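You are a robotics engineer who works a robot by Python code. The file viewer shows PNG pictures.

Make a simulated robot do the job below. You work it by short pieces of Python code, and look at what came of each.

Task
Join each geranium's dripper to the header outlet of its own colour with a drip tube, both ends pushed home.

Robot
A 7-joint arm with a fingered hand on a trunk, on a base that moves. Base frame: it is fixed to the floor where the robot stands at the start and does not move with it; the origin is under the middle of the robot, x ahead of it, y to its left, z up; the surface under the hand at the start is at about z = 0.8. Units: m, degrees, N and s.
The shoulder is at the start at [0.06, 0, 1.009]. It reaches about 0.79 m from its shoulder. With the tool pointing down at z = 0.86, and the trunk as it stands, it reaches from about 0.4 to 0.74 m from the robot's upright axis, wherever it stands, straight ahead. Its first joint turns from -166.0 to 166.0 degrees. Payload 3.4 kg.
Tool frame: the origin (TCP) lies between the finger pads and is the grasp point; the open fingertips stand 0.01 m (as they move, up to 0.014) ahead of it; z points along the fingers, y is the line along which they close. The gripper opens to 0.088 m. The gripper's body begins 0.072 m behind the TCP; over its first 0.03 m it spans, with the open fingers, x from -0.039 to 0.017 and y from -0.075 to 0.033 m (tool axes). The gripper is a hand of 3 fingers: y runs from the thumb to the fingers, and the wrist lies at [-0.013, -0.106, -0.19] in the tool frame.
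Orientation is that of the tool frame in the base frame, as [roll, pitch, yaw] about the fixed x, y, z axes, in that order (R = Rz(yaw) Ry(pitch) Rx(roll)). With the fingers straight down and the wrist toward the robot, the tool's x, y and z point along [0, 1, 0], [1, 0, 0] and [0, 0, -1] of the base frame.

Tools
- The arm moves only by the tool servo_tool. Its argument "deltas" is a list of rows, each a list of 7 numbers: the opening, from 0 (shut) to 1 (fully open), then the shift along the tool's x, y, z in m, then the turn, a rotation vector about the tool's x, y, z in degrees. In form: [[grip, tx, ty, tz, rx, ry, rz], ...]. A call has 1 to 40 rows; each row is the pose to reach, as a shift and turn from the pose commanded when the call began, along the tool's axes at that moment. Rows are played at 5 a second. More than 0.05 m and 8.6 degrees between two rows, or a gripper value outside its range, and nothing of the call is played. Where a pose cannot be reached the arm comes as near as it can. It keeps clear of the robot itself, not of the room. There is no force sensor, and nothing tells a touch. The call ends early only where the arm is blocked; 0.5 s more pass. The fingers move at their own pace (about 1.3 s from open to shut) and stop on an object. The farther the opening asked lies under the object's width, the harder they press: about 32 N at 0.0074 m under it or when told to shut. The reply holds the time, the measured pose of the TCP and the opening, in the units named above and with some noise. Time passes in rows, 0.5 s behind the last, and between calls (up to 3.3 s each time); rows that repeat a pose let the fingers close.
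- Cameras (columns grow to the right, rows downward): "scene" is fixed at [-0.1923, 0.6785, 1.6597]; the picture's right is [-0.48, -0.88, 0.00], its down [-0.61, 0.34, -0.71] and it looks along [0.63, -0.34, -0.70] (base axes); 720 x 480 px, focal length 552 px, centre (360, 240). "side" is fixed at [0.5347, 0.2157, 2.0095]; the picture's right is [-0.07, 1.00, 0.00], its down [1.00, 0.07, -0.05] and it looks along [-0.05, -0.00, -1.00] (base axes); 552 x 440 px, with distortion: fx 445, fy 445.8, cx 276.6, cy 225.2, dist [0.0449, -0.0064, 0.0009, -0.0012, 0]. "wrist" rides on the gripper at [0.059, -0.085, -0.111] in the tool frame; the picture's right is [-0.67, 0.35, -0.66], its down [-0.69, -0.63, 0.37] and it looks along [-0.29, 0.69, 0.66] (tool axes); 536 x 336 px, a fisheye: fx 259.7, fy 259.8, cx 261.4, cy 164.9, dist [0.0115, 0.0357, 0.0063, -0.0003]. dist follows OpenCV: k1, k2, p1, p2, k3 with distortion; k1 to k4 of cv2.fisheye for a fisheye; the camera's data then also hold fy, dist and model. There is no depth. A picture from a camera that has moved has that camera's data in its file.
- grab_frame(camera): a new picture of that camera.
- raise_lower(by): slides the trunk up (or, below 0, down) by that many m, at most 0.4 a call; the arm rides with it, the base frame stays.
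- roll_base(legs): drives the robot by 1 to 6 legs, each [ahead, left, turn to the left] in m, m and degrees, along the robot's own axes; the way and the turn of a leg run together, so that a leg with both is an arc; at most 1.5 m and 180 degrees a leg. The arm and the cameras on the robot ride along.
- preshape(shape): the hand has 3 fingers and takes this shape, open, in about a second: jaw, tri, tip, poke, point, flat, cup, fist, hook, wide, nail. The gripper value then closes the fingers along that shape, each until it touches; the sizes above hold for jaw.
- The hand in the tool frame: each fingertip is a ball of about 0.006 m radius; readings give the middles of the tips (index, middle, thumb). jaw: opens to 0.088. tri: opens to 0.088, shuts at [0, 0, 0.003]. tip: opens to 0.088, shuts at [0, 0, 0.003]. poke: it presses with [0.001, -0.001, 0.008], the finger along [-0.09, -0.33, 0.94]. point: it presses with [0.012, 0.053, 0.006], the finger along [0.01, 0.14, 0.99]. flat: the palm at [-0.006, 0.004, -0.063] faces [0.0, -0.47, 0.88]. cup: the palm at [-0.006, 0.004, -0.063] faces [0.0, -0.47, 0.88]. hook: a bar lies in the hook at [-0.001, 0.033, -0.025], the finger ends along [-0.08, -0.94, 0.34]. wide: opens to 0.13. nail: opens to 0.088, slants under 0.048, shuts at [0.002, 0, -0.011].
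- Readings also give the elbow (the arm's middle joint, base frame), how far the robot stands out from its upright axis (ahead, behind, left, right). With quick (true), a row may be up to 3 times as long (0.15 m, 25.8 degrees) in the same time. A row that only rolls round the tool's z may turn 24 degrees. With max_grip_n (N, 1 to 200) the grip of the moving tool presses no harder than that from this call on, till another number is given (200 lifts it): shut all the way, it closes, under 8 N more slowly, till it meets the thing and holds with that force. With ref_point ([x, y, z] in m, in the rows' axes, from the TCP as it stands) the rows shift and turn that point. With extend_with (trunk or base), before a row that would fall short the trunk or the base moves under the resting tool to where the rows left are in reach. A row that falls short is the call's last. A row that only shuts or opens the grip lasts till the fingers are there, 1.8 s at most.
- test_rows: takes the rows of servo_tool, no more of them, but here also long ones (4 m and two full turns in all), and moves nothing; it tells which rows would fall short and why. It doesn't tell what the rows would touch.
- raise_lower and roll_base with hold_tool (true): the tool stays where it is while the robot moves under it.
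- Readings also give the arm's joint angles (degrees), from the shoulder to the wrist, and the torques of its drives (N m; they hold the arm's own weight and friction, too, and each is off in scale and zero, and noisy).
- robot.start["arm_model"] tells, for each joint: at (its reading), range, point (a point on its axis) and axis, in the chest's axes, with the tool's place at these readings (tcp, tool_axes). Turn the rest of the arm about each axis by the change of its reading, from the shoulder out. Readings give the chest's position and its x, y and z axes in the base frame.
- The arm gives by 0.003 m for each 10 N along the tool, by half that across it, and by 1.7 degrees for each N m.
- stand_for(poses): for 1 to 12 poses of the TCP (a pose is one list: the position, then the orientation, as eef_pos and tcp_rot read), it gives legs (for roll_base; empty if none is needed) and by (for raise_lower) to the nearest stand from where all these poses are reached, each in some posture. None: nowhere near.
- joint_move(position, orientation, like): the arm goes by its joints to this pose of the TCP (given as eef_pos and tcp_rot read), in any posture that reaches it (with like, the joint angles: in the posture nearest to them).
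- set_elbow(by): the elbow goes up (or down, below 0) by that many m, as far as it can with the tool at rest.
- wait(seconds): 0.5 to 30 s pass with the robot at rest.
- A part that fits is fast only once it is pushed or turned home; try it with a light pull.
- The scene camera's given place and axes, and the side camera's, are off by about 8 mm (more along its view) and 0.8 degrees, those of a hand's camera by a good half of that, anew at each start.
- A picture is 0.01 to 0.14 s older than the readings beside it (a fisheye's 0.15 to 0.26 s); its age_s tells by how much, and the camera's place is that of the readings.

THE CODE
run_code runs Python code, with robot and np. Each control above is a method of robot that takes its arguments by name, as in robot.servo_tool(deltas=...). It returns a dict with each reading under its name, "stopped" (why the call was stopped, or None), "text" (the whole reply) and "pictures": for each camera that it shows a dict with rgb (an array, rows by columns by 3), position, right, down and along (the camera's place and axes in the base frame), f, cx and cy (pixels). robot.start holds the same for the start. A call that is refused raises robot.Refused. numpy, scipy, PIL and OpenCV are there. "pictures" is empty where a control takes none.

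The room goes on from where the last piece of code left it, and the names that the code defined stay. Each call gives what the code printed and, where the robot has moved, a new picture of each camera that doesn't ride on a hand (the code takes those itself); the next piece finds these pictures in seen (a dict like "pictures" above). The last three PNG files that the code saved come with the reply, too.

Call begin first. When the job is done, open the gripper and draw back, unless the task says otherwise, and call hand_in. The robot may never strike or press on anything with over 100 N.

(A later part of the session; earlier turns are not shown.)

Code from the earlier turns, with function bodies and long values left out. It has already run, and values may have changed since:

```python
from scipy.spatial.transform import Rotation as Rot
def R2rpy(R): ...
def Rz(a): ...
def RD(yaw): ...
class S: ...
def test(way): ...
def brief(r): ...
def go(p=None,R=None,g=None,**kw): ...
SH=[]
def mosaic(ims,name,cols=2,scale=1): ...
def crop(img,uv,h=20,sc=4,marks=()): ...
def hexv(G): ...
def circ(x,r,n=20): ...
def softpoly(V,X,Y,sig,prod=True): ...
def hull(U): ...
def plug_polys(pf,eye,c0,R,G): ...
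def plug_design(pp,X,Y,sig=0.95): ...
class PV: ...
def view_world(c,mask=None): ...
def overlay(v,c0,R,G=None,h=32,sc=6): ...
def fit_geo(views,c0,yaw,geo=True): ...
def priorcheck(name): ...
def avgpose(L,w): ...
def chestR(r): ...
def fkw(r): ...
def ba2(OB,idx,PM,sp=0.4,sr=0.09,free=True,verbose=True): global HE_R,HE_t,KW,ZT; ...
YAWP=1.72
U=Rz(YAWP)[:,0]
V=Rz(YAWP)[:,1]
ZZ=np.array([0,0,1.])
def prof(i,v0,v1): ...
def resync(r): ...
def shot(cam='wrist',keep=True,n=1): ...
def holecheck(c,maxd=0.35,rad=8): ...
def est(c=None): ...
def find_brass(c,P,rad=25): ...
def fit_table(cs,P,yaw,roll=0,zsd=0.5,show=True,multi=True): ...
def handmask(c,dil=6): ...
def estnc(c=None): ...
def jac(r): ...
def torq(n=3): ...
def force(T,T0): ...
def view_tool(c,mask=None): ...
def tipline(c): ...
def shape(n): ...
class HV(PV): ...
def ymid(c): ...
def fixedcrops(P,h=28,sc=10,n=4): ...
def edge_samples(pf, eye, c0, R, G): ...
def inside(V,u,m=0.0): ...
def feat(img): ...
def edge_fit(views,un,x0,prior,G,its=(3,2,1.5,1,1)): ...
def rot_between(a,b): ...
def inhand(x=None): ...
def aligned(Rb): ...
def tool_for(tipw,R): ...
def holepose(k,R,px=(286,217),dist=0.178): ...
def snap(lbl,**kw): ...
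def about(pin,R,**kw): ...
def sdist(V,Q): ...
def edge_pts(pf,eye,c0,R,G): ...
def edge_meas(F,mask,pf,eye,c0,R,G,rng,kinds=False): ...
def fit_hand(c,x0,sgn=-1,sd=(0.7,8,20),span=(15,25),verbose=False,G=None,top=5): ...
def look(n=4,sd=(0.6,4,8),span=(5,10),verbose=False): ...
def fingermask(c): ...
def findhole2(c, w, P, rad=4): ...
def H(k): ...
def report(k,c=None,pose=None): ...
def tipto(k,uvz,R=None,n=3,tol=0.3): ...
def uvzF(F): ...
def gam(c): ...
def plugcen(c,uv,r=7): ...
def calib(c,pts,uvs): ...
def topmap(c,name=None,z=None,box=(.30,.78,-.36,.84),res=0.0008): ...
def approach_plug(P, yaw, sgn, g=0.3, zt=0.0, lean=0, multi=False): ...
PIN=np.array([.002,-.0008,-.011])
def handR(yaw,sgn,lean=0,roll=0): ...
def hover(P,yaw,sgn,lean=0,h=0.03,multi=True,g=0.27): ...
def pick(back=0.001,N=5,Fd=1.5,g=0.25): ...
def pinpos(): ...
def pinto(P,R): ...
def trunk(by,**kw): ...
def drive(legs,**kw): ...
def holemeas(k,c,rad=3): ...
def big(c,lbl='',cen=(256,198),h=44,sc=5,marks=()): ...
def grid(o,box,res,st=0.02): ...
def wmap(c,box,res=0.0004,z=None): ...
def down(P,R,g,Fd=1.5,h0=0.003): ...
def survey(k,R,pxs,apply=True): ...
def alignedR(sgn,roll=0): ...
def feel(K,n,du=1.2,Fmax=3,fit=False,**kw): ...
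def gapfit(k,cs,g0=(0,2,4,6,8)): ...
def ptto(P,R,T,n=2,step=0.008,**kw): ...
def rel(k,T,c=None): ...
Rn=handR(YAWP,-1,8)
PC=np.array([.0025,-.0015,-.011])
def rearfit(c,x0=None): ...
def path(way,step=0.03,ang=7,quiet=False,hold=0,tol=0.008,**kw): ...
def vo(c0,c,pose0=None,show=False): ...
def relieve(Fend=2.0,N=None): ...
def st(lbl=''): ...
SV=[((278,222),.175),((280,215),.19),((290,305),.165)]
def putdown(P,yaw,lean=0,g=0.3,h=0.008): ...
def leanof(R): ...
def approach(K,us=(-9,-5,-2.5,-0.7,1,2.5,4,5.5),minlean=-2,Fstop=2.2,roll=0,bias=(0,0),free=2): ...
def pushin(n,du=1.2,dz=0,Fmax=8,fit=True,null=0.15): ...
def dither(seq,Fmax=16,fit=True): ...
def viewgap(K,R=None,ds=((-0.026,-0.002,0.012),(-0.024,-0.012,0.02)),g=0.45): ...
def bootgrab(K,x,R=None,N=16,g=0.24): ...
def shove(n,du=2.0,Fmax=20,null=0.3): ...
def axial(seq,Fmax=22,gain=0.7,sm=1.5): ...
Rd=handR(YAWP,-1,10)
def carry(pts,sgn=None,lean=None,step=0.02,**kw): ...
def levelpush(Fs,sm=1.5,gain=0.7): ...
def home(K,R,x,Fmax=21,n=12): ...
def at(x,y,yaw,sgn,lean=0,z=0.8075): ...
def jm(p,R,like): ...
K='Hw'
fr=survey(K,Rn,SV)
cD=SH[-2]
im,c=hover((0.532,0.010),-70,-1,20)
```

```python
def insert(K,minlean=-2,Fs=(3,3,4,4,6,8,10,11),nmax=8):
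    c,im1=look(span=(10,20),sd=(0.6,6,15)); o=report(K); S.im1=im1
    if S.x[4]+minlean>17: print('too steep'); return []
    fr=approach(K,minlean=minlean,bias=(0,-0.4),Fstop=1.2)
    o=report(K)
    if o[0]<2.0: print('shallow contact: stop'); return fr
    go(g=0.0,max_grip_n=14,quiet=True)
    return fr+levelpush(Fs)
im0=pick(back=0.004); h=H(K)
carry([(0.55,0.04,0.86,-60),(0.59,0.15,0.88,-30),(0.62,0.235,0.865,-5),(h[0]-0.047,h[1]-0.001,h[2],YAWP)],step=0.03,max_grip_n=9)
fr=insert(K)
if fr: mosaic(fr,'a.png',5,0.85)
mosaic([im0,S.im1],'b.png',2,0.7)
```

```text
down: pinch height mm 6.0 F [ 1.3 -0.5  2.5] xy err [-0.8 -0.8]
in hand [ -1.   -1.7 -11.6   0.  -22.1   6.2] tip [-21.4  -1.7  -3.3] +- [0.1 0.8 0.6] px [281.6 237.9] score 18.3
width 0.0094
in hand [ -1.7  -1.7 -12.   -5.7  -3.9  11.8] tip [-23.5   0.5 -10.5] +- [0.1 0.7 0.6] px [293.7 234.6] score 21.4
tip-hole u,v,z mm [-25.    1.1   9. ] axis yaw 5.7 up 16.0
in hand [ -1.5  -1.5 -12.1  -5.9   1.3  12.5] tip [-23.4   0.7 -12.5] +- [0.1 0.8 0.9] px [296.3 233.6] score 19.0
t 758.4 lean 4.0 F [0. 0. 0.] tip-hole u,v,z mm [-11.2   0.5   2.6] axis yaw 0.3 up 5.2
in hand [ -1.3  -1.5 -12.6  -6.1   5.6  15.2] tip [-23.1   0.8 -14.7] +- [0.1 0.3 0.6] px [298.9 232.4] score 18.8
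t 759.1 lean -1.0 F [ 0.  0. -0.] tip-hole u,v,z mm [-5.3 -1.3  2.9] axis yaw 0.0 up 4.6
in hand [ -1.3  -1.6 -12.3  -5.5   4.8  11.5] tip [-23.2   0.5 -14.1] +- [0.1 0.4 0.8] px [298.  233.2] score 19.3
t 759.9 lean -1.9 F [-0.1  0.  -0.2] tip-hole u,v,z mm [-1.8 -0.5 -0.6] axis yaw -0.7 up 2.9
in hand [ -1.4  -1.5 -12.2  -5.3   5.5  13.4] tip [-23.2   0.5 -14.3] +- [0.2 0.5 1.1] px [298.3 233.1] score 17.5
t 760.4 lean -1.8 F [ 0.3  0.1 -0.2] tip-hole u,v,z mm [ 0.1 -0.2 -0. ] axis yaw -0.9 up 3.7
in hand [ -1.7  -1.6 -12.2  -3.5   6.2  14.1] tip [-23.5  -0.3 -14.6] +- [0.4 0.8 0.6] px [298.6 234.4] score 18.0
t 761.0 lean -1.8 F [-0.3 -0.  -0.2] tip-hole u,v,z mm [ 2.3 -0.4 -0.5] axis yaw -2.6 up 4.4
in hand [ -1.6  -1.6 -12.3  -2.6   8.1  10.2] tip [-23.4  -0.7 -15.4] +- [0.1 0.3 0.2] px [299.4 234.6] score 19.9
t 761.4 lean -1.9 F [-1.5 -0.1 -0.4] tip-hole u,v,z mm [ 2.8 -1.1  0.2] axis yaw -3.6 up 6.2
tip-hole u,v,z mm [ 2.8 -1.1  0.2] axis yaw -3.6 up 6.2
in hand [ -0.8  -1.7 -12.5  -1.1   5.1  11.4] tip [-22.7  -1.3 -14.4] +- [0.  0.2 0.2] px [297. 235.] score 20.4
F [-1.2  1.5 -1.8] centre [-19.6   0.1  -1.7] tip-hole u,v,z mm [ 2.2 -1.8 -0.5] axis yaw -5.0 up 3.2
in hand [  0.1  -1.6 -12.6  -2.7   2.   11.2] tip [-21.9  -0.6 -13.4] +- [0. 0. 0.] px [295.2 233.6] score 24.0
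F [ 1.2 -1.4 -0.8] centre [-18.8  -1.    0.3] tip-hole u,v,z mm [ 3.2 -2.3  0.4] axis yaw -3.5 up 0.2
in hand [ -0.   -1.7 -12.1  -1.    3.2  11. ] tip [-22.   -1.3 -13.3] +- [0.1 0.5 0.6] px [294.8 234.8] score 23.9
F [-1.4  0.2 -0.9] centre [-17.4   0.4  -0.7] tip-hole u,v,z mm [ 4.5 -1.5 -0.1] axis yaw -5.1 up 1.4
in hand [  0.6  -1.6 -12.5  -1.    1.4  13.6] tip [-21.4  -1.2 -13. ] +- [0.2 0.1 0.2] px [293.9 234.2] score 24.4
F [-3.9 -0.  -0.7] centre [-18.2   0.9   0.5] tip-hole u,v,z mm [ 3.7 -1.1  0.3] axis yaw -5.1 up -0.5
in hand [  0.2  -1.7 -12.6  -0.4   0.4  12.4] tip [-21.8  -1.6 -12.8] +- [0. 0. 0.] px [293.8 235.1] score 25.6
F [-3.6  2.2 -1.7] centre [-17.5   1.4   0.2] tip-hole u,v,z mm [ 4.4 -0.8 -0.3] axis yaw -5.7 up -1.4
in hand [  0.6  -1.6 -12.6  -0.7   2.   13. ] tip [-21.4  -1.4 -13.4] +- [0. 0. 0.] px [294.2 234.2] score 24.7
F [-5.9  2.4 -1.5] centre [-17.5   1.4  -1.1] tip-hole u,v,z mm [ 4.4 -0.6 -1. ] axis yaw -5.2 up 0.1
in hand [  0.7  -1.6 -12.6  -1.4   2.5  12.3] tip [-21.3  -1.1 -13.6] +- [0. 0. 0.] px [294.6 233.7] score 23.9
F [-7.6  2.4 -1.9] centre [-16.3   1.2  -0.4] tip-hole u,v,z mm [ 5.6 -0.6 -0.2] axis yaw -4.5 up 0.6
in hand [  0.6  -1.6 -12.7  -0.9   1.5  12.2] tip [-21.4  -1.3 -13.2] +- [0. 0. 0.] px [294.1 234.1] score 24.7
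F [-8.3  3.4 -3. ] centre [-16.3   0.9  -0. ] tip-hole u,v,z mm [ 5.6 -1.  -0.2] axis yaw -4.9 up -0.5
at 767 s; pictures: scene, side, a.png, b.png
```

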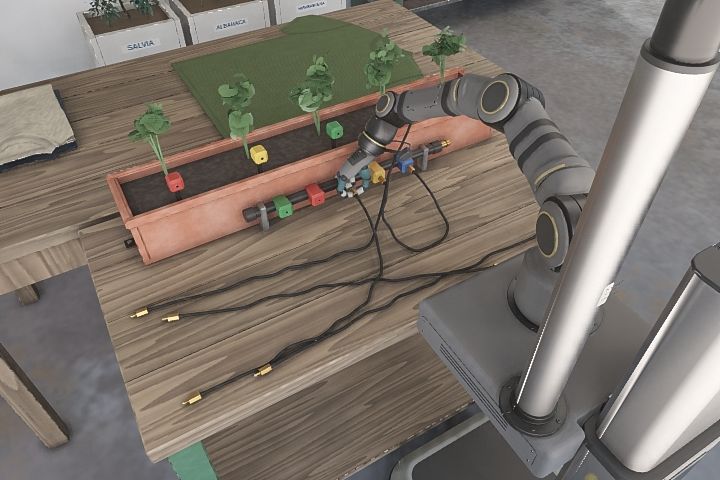

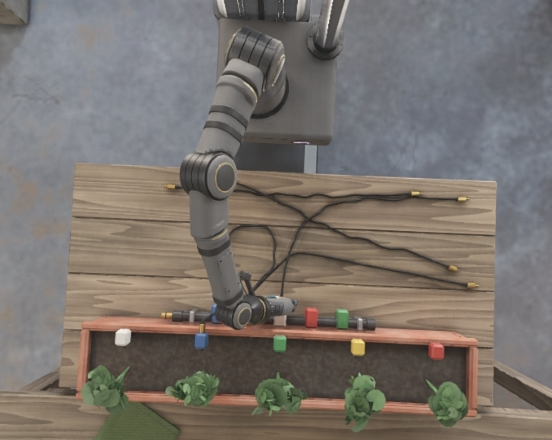

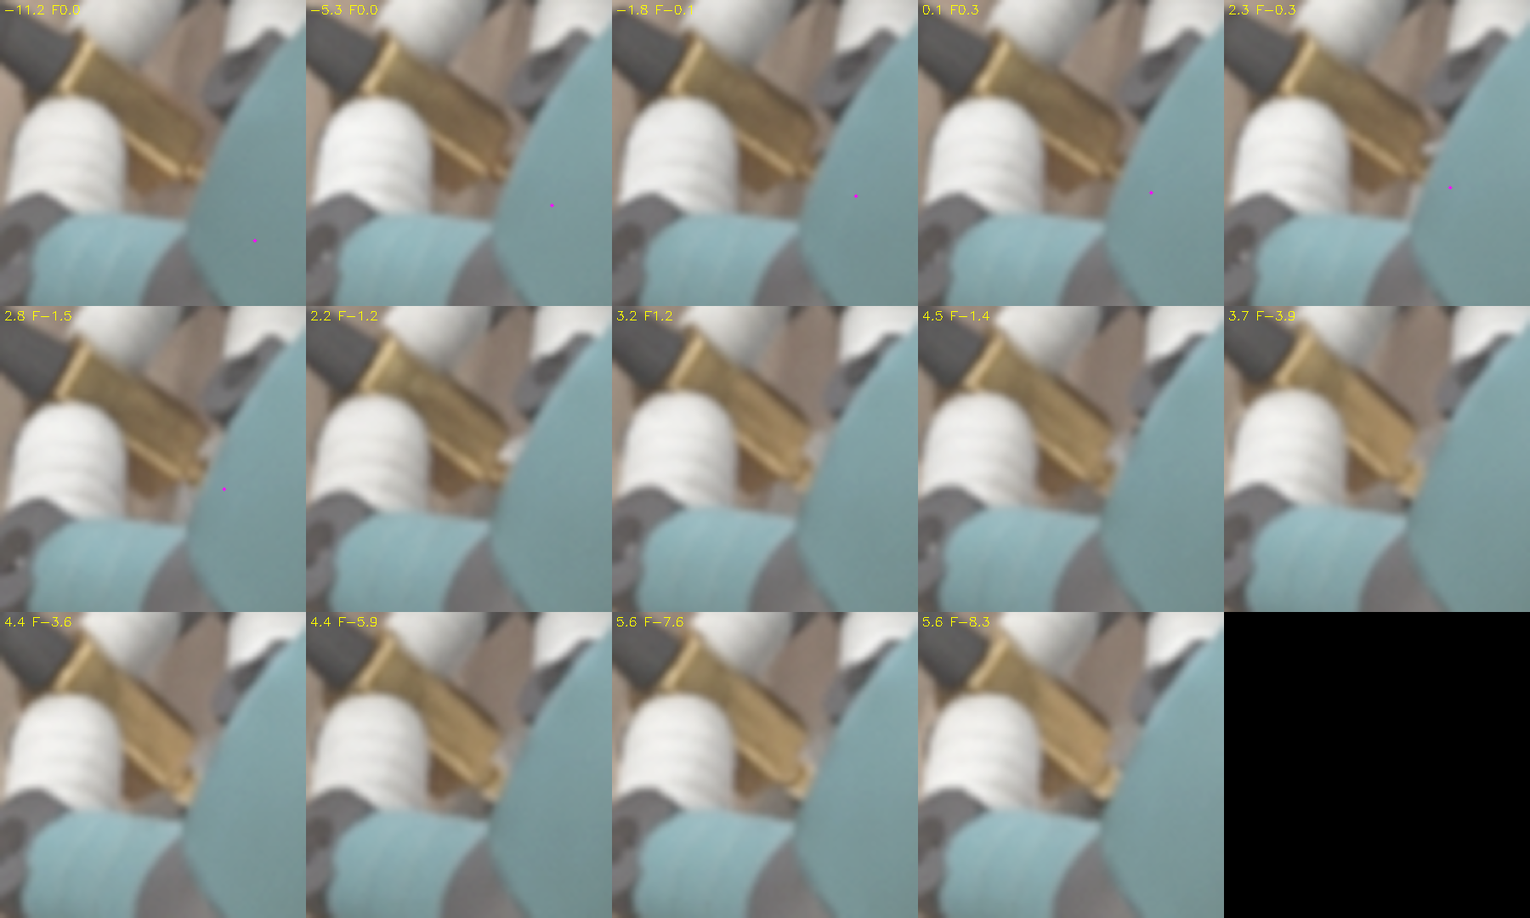

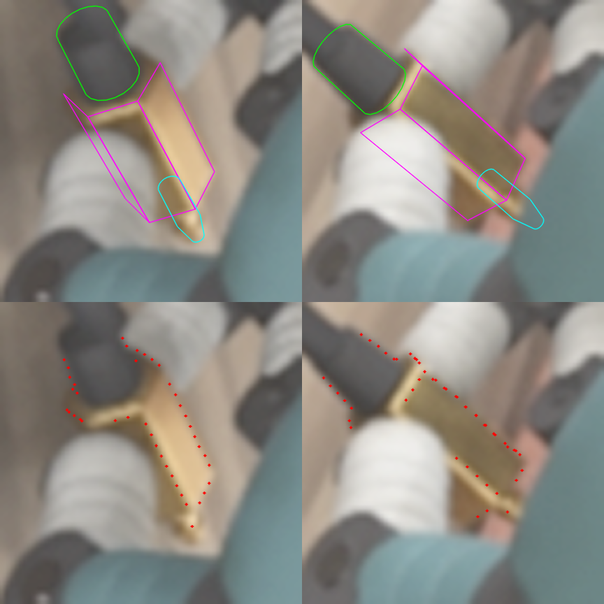

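```python
def turnpin(yaw=0,lean=0):
    Rr=Rz(yaw)@Rot.from_rotvec(-V*np.radians(lean)).as_matrix()@S.R; Pp=S.p+S.R@PIN
    go(Pp-Rr@PIN,Rr,ang=3,quiet=True,tol=0.025); S.x[4]-=lean; S.c=shot(n=2)
def finish(K,R,Fmax=20):
    relieve(); go(g=0.42,hold=1,quiet=True,tol=0.025); resync(S.last)
    x,ov=viewgap(K,R,ds=((-0.024,-0.002,0.012),(-0.022,-0.012,0.02))); fr=[]
    if not -1<x[0]<9 or S.gap is None: return ov,fr
    fr=home(K,R,x,Fmax); S.pcend=rel(K,PC)
    relieve(); go(g=0.45,hold=2,quiet=True)
    x,ov2=viewgap(K,R,ds=((-0.022,-0.002,0.012),(-0.02,-0.012,0.02)))
    return ov+ov2,fr
turnpin(3,4); fr0=levelpush([10,12,12])
ov,fr=finish(K,Rn); mosaic(ov,'b.png',4,0.9); mosaic(fr0+fr,'a.png',6,0.7)
```

```text
in hand [  0.6  -1.6 -12.5  -0.3  -1.2  13.5] tip [-21.4  -1.5 -12.1] +- [0. 0. 0.] px [292.4 234.8] score 26.4
F [-9.3  1.5 -2.4] centre [-15.2   0.3   0. ] tip-hole u,v,z mm [ 6.8 -0.8  0.2] axis yaw -2.9 up 0.5
in hand [  0.9  -1.6 -12.5  -0.2  -2.3  13.8] tip [-21.1  -1.6 -11.7] +- [0. 0. 0.] px [291.6 234.7] score 25.2
F [-11.7   1.8  -2.8] centre [-14.9   0.5   1.2] tip-hole u,v,z mm [ 7.  -0.6  1. ] axis yaw -2.8 up -0.5
in hand [  1.2  -1.7 -12.6  -0.5  -2.9  14.4] tip [-20.8  -1.5 -11.5] +- [0. 0. 0.] px [291.1 234.4] score 25.1
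F [-9.2  2.2 -2.2] centre [-15.2  -0.5   1.2] tip-hole u,v,z mm [ 6.8 -1.5  0.8] axis yaw -2.5 up -1.0
  relieve [-5.7  1.8 -2.2] [-17.1  -0.8  -1.1]
  relieve [-2.1  1.5 -1.7] [-18.   -1.4  -1. ]
  relieve [-0.6  0.3 -0.7] [-19.2  -0.4  -2.1]
Hw gap mm 4.8 +- 0.3 [  0.1  -0.1   2.6  -2.2 -27.4] score 49.2
boot width 0.0024 F [-0.   0.4 -0.5] PC [-30.4  -1.6  -1.6]
F [-2.6 -0.7 -0.6] PC [-30.5   0.   -0.1] w 0.0016
F [-4.1 -0.7 -0.8] PC [-30.5   0.    0.8] w 0.0016
F [-7.6 -0.4 -1.3] PC [-30.6  -0.1  -0.3] w 0.0017
F [-9.7 -0.1 -1. ] PC [-28.9   0.3   0.9] w 0.0017
F [-10.8   0.2  -0.2] PC [-28.9   0.7   0.3] w 0.0017
F [-13.4   0.9  -1.6] PC [-27.7   1.2  -0.9] w 0.0017
F [-16.3   1.4  -0.8] PC [-27.1   0.9  -0.6] w 0.0017
F [-12.    2.2  -1.8] PC [-24.2  -0.4   0.7] w 0.0017
F [-14.8   1.8  -1.6] PC [-23.3  -0.1  -0. ] w 0.0017
F [-17.5   2.   -1. ] PC [-23.2   0.3   0. ] w 0.0017
F [-21.1   1.3  -1.5] PC [-23.3   2.2   1.3] w 0.0018
  relieve [-9.1  1.1 -0.3] [-23.7   1.4   0.7]
  relieve [-4.9  1.9 -1.9] [-23.6   0.3   1. ]
  relieve [-1.   2.7 -0.9] [-24.4   0.4   0.5]
Hw gap mm -1.0 +- 0.4 [-0.6 -0.6 -1.2  0.4 12.9] score 38.4
at 793 s; pictures: scene, side, b.png, a.png
```

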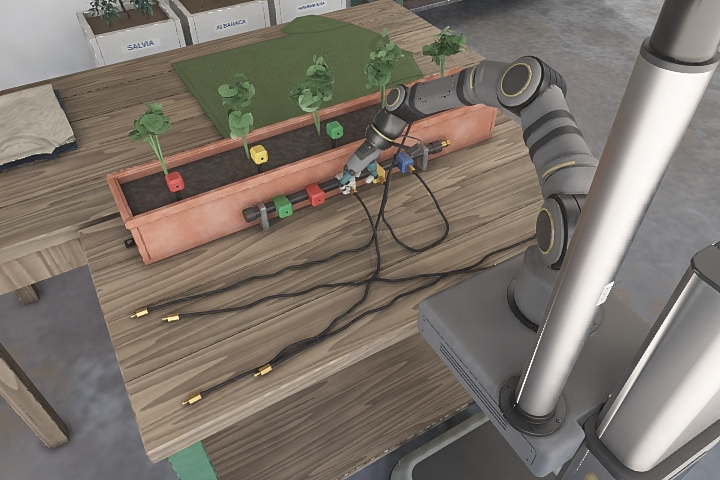

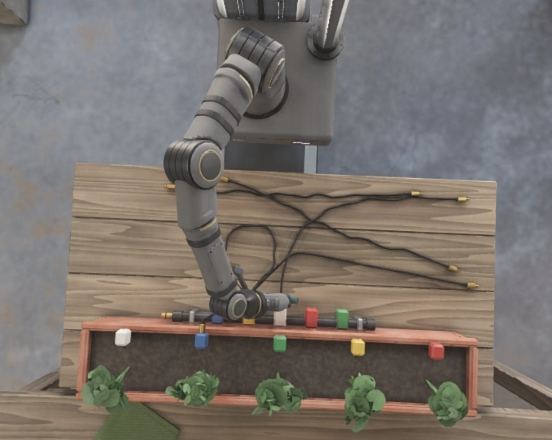

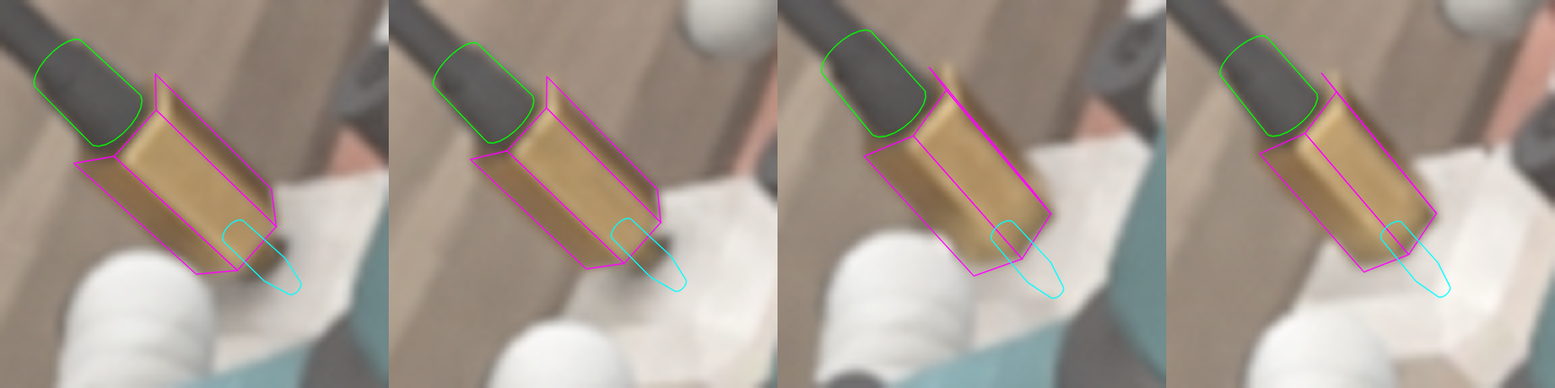

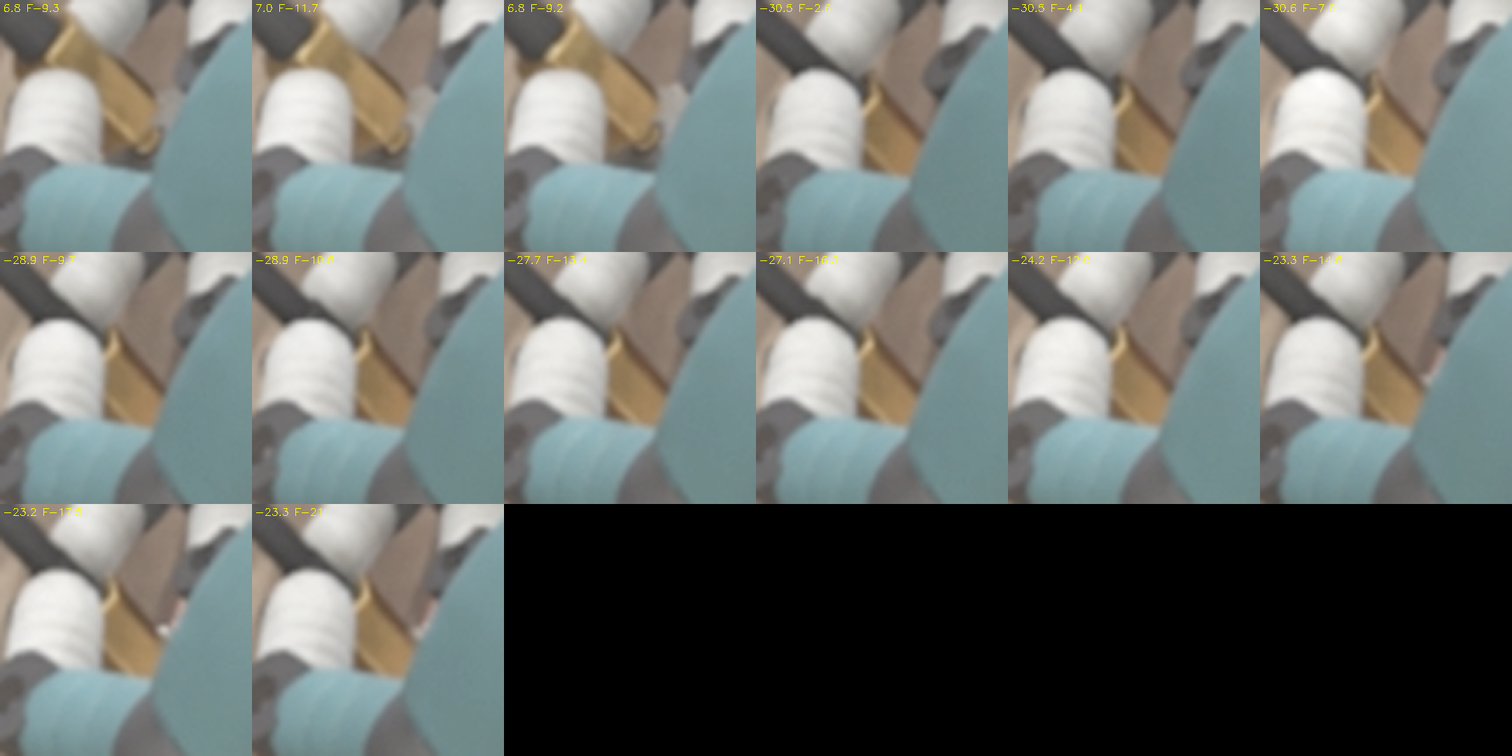

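```python
go(S.p-0.04*U+0.07*ZZ,quiet=True); go([0.57,0.25,1.02],RD(0),quiet=True)
r=drive([[0,0.13,0]])
o=topmap(shot('side',n=4),'b.png')
way=[at(.50,.60,92,1,15,.95),at(.377,.715,92,1,15,.86),at(.377,.715,92,1,15),at(.41,.68,85,1,15,.90),at(.51,.50,60,1,15,1.0),at(.56,.22,30,1,15,1.03),at(.58,-.04,5,1,15,.95),at(.58,-.13,0,1,10,.83),at(.58,-.13,0,1,0)]
print(test(way)[:500])
```

```text
base [0.0995, 0.271, 1.6] chest [0.0971 0.2727 1.1165] [-0.06 -0.02  1.38] shelf gap 0.0195 tcp [0.5657 0.3753 1.0202] [179.88   0.28  90.04]
every row is in reach
fingertips at the last pose, as now bent (base frame): [[0.578, -0.156, 0.806], [0.57, -0.126, 0.836], [0.578, -0.103, 0.807]]
at 799 s; pictures: scene, side, b.png
```

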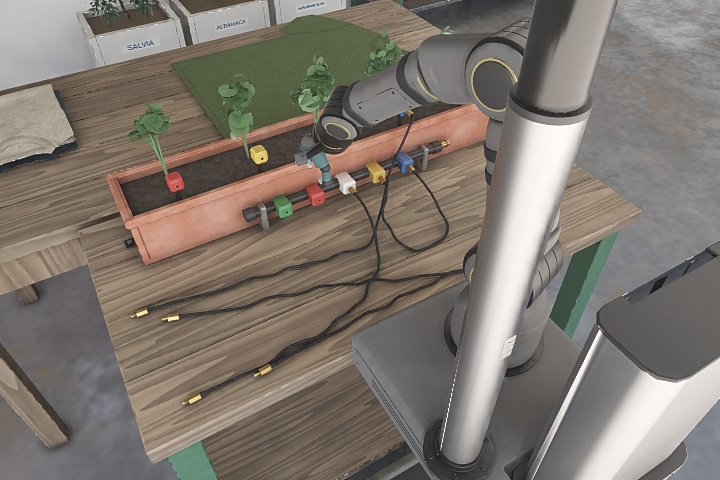

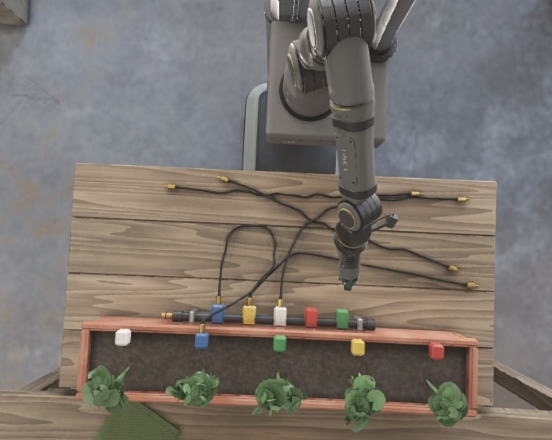

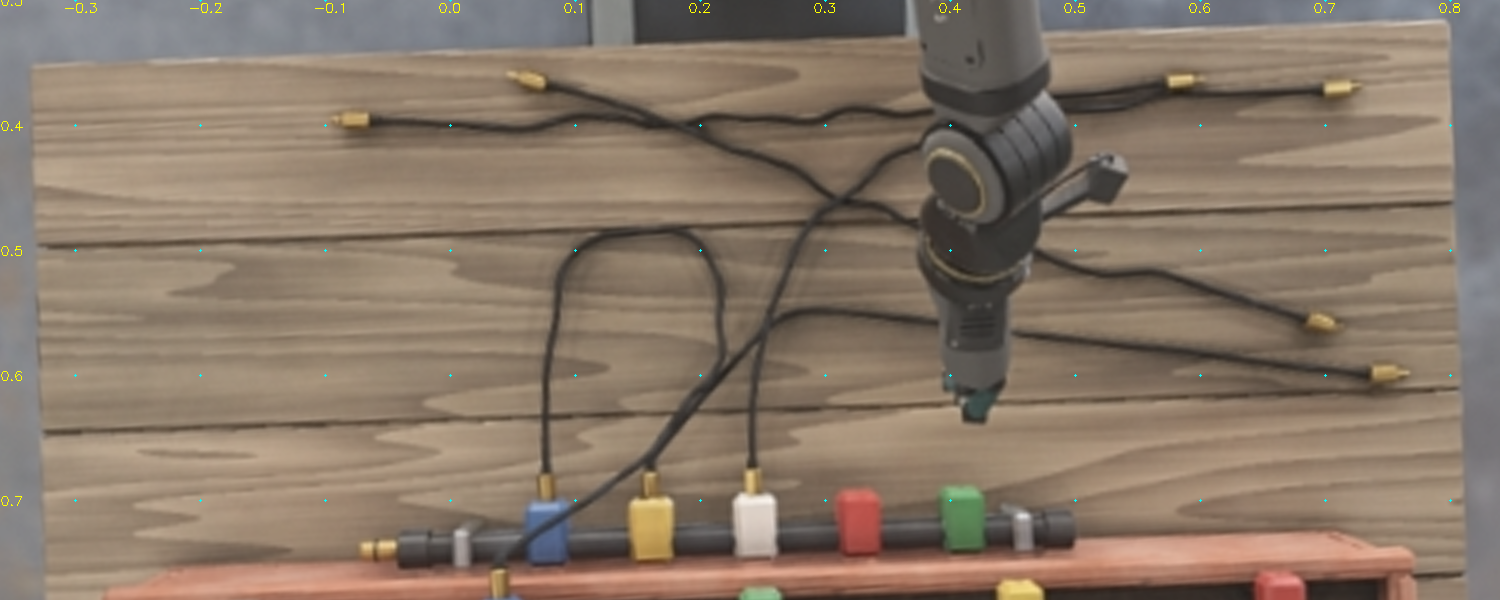

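```python
path([way[0],at(.375,.71,91,1,15,.87)],quiet=True)
im,c=hover((0.371,0.711),91,1,15)
s_=shot('scene',n=4)
mosaic([im,crop(s_['rgb'],(290,352),48,6),gam(c)],'c.png',3)
```

```text
plug [0.3723 0.7094 0.8065] yaw 93.6 pitch 0.1 roll 5.6 cost 0.0266
at 804 s; pictures: scene, side, c.png
```

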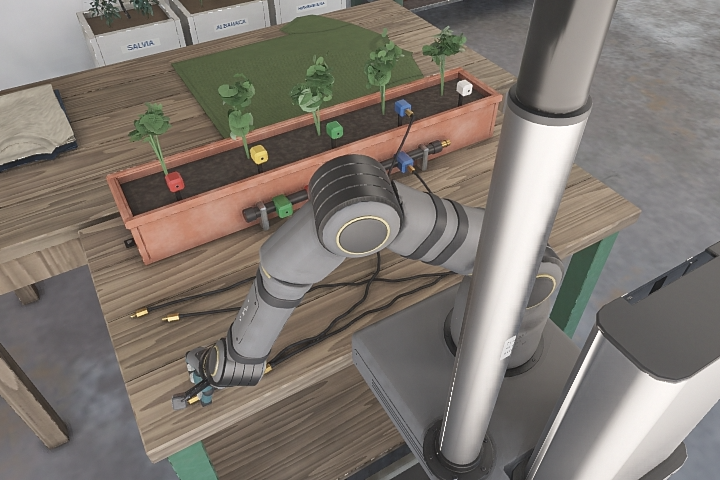

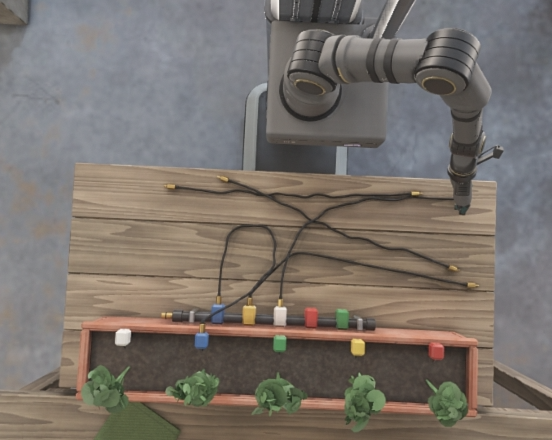

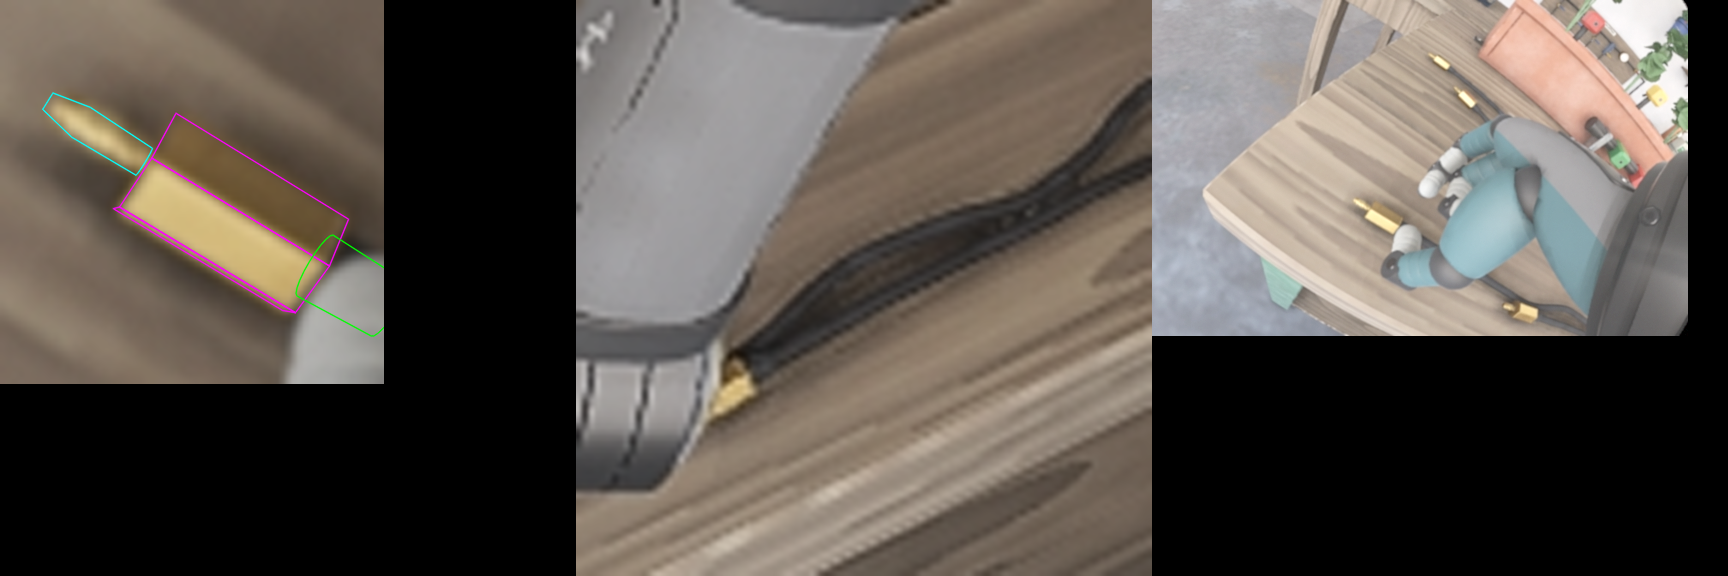

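```python
im0=pick(back=0.004)
carry([(.44,.71,.86,85),(.52,.60,.97,70),(.56,.42,1.03,50)],step=0.035,max_grip_n=8)
c,im1=look(span=(10,20),sd=(0.6,6,15)); s1=shot('scene')
carry([(.57,.20,1.05,28),(.58,-.03,.97,5),(.58,-.13,.86,0)],step=0.035,lean=12)
c,im2=look(span=(10,20),sd=(0.6,6,15)); s2=shot('scene')
putdown((0.58,-0.14),0,5,g=0.25)
go(S.p+[-0.03,0.02,0.08],quiet=True); go([0.55,0.25,1.02],RD(0),quiet=True)
mosaic([s1['rgb'],s2['rgb']],'a.png',2); o=topmap(shot('side',n=4),'b.png')
```

```text
down: pinch height mm 7.0 F [-1.2 -1.5  1.8] xy err [-0.8  0.9]
in hand [  4.8  -1.4  -9.    2.7 -18.7  42.1] tip [25.6 -0.4 -2. ] +- [0.7 0.8 1.1] px [224.1 184.7] score 26.1
width 0.0074
in hand [  6.4  -1.5 -11.2   0.8   0.3  43.4] tip [ 28.4  -1.2 -11.3] +- [0.2 1.4 1.7] px [229.7 176.4] score 25.4
in hand [  7.2  -1.7 -13.1   0.2  16.5  43. ] tip [ 28.3  -1.6 -19.4] +- [0.2 0.5 0.4] px [239.  171.6] score 26.6
at 834 s; pictures: scene, side, a.png, b.png
```

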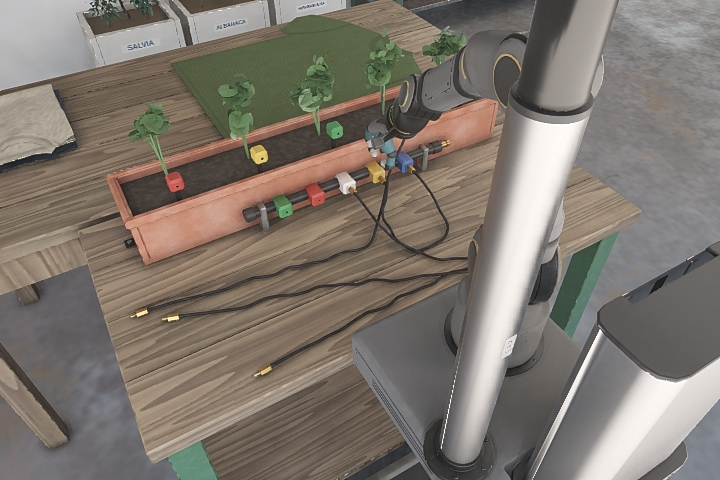

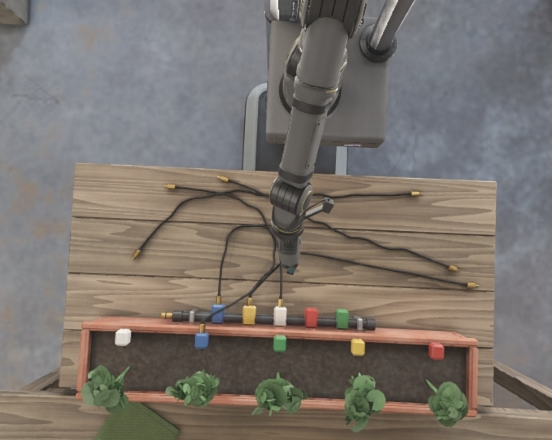

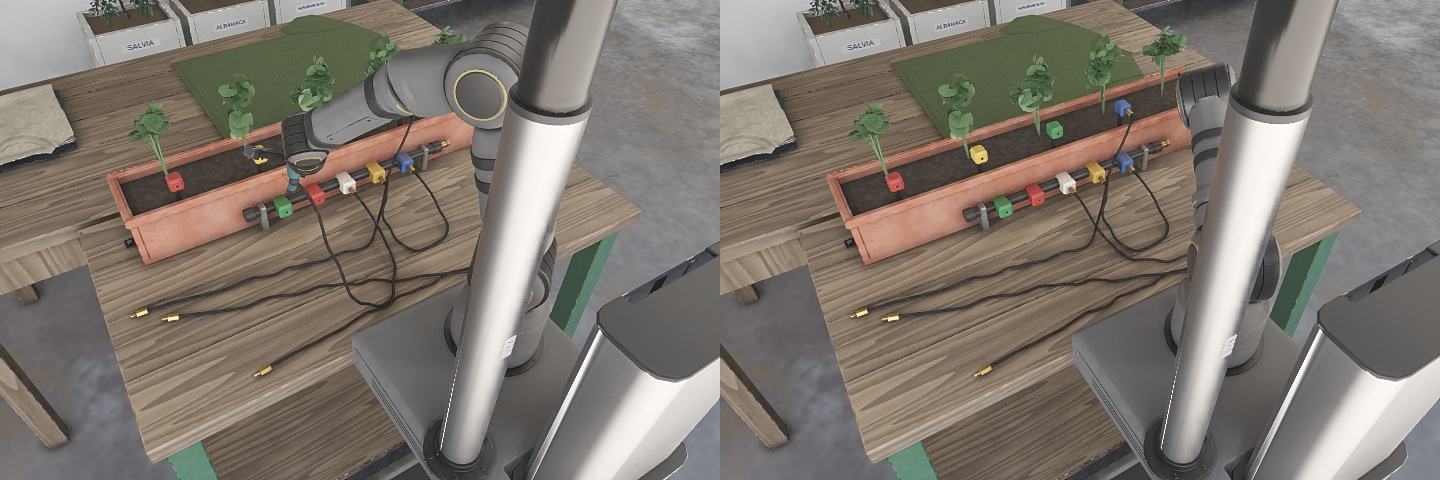

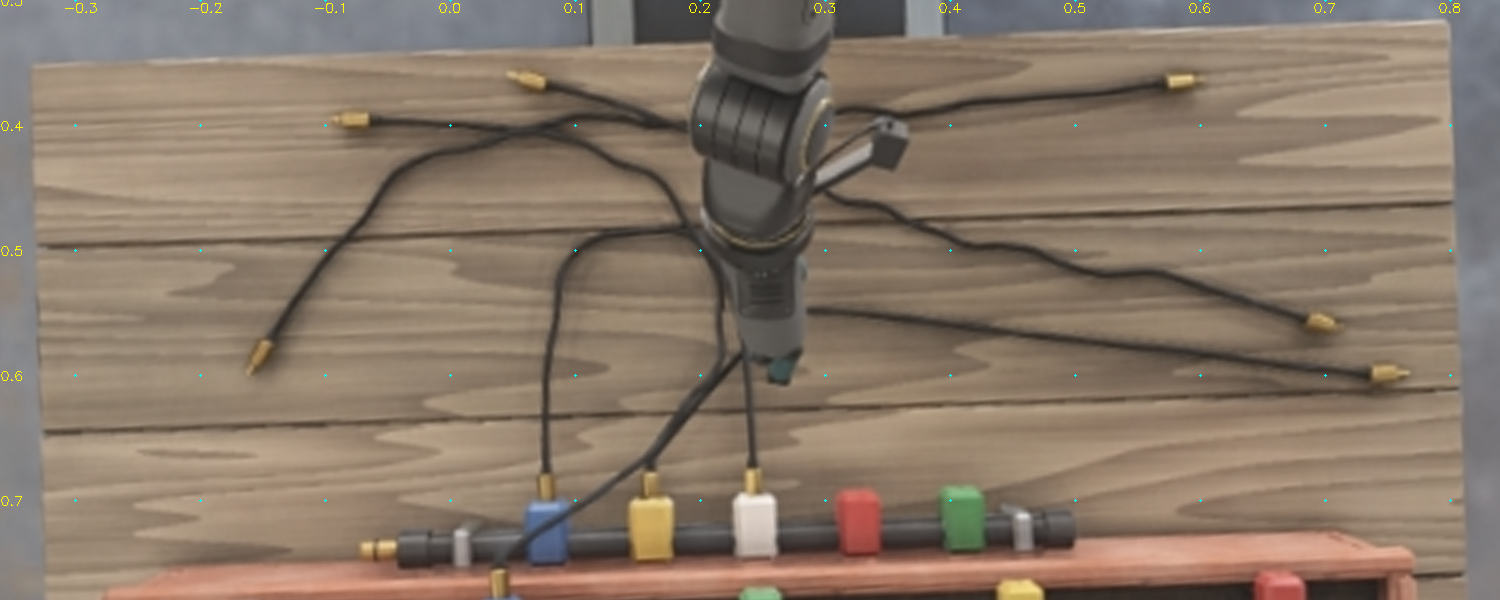

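```python
go([0.55,0.25,1.03],handR(YAWP,-1,12),quiet=True)
r=drive([[-0.008,-0.25,0.2]]); r=drive([[0,-0.20,0]])
K='Dw'
R2=handR(YAWP,-1,6)
print(test([at(.584,-.152,-30,-1,20,.86),at(.584,-.152,-30,-1,20),at(.66,-.12,0,-1,20,.97),(H(K)-0.017*U-R2@PIN,R2)])[:300])
```

```text
base [0.0949, 0.0176, 1.1] chest [0.0948 0.0219 1.1175] [-0.06 -0.01  1.19] shelf gap 0.0293 tcp [ 0.5466 -0.0016  1.03  ] [ 179.94   12.   -178.24]
base [0.1025, -0.1764, 1.3] chest [ 0.0999 -0.1771  1.1171] [-0.01 -0.02  1.4 ] shelf gap 0.0302 tcp [ 0.5515 -0.1998  1.0295] [ 179.92   11.99 -178.2 ]
every row is in reach
fingertips at the last pose, as now bent (base frame): [[0.732, -0.099, 0.97], [0.739, -0.119, 1.001], [0.733, -0.134, 0.972]]
at 841 s; pictures: scene, side
```

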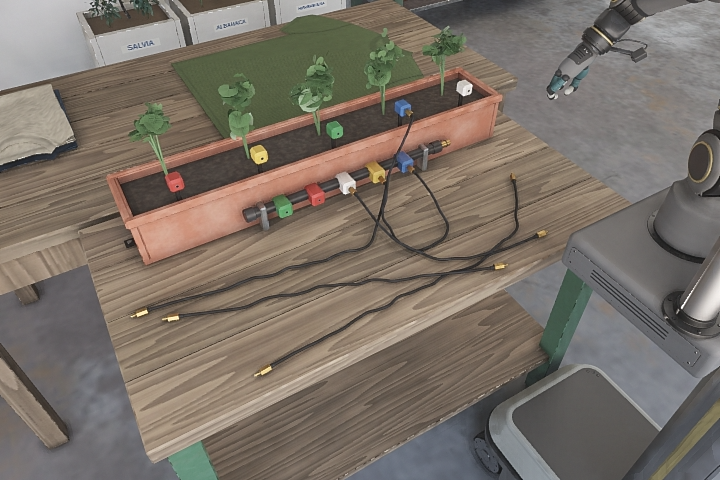

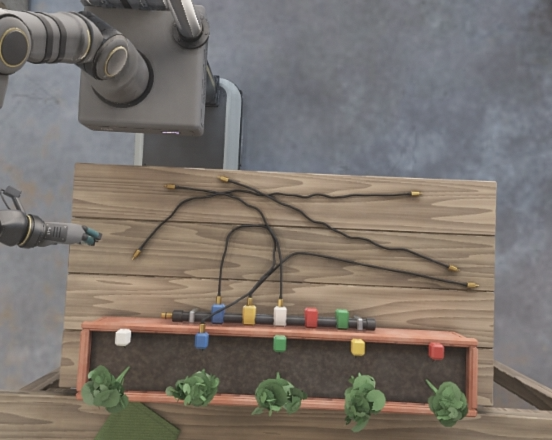

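```python
r=drive([[0.005,-0.015,0]])
go(holepose(K,Rd,*SV[1])+[-0.03,0,0.01],Rd,0.4,quiet=True)
fr=survey(K,Rd,SV); cD=SH[-3]
go(S.p-0.08*U,quiet=True)
go(*at(.584,-.152,-30,-1,22,.87),quiet=True)
im,c=hover((0.584,-0.152),-30,-1,22)
mosaic(fr+[im],'a.png',4); mosaic([gam(cD),gam(c)],'b.png',2,1.4)
```

```text
base [0.1074, -0.1903, 1.5] chest [ 0.104  -0.1918  1.1171] [-0.06 -0.03  1.4 ] shelf gap 0.0265 tcp [ 0.556  -0.2141  1.0297] [ 179.89   12.04 -178.1 ]
Dw off u,v,z [ 0.2 -0.3 -0. ] in plane [-0.5  0.2] con 0.78 tcp [ 0.7258 -0.1329  0.9764] [  12.   58.   13.   50.   29.   70. -109.]
Dw off u,v,z [0.2 0.1 0.3] in plane [-0.   0.5] con 0.79 tcp [ 0.72   -0.1458  0.9835] [  14.   56.   13.   52.   29.   71. -110.]
Dw off u,v,z [ 0.  -0.7 -0.4] in plane [-0.7 -0.4] con 0.75 tcp [ 0.6988 -0.0864  0.965 ] [  10.   51.   15.   66.   30.   60. -110.]
OFF [-0.1 -0.5  0.2]
plug [ 0.5816 -0.1511  0.8066] yaw -31.0 pitch -0.3 roll -8.9 cost 0.0215
at 853 s; pictures: scene, side, a.png, b.png
```

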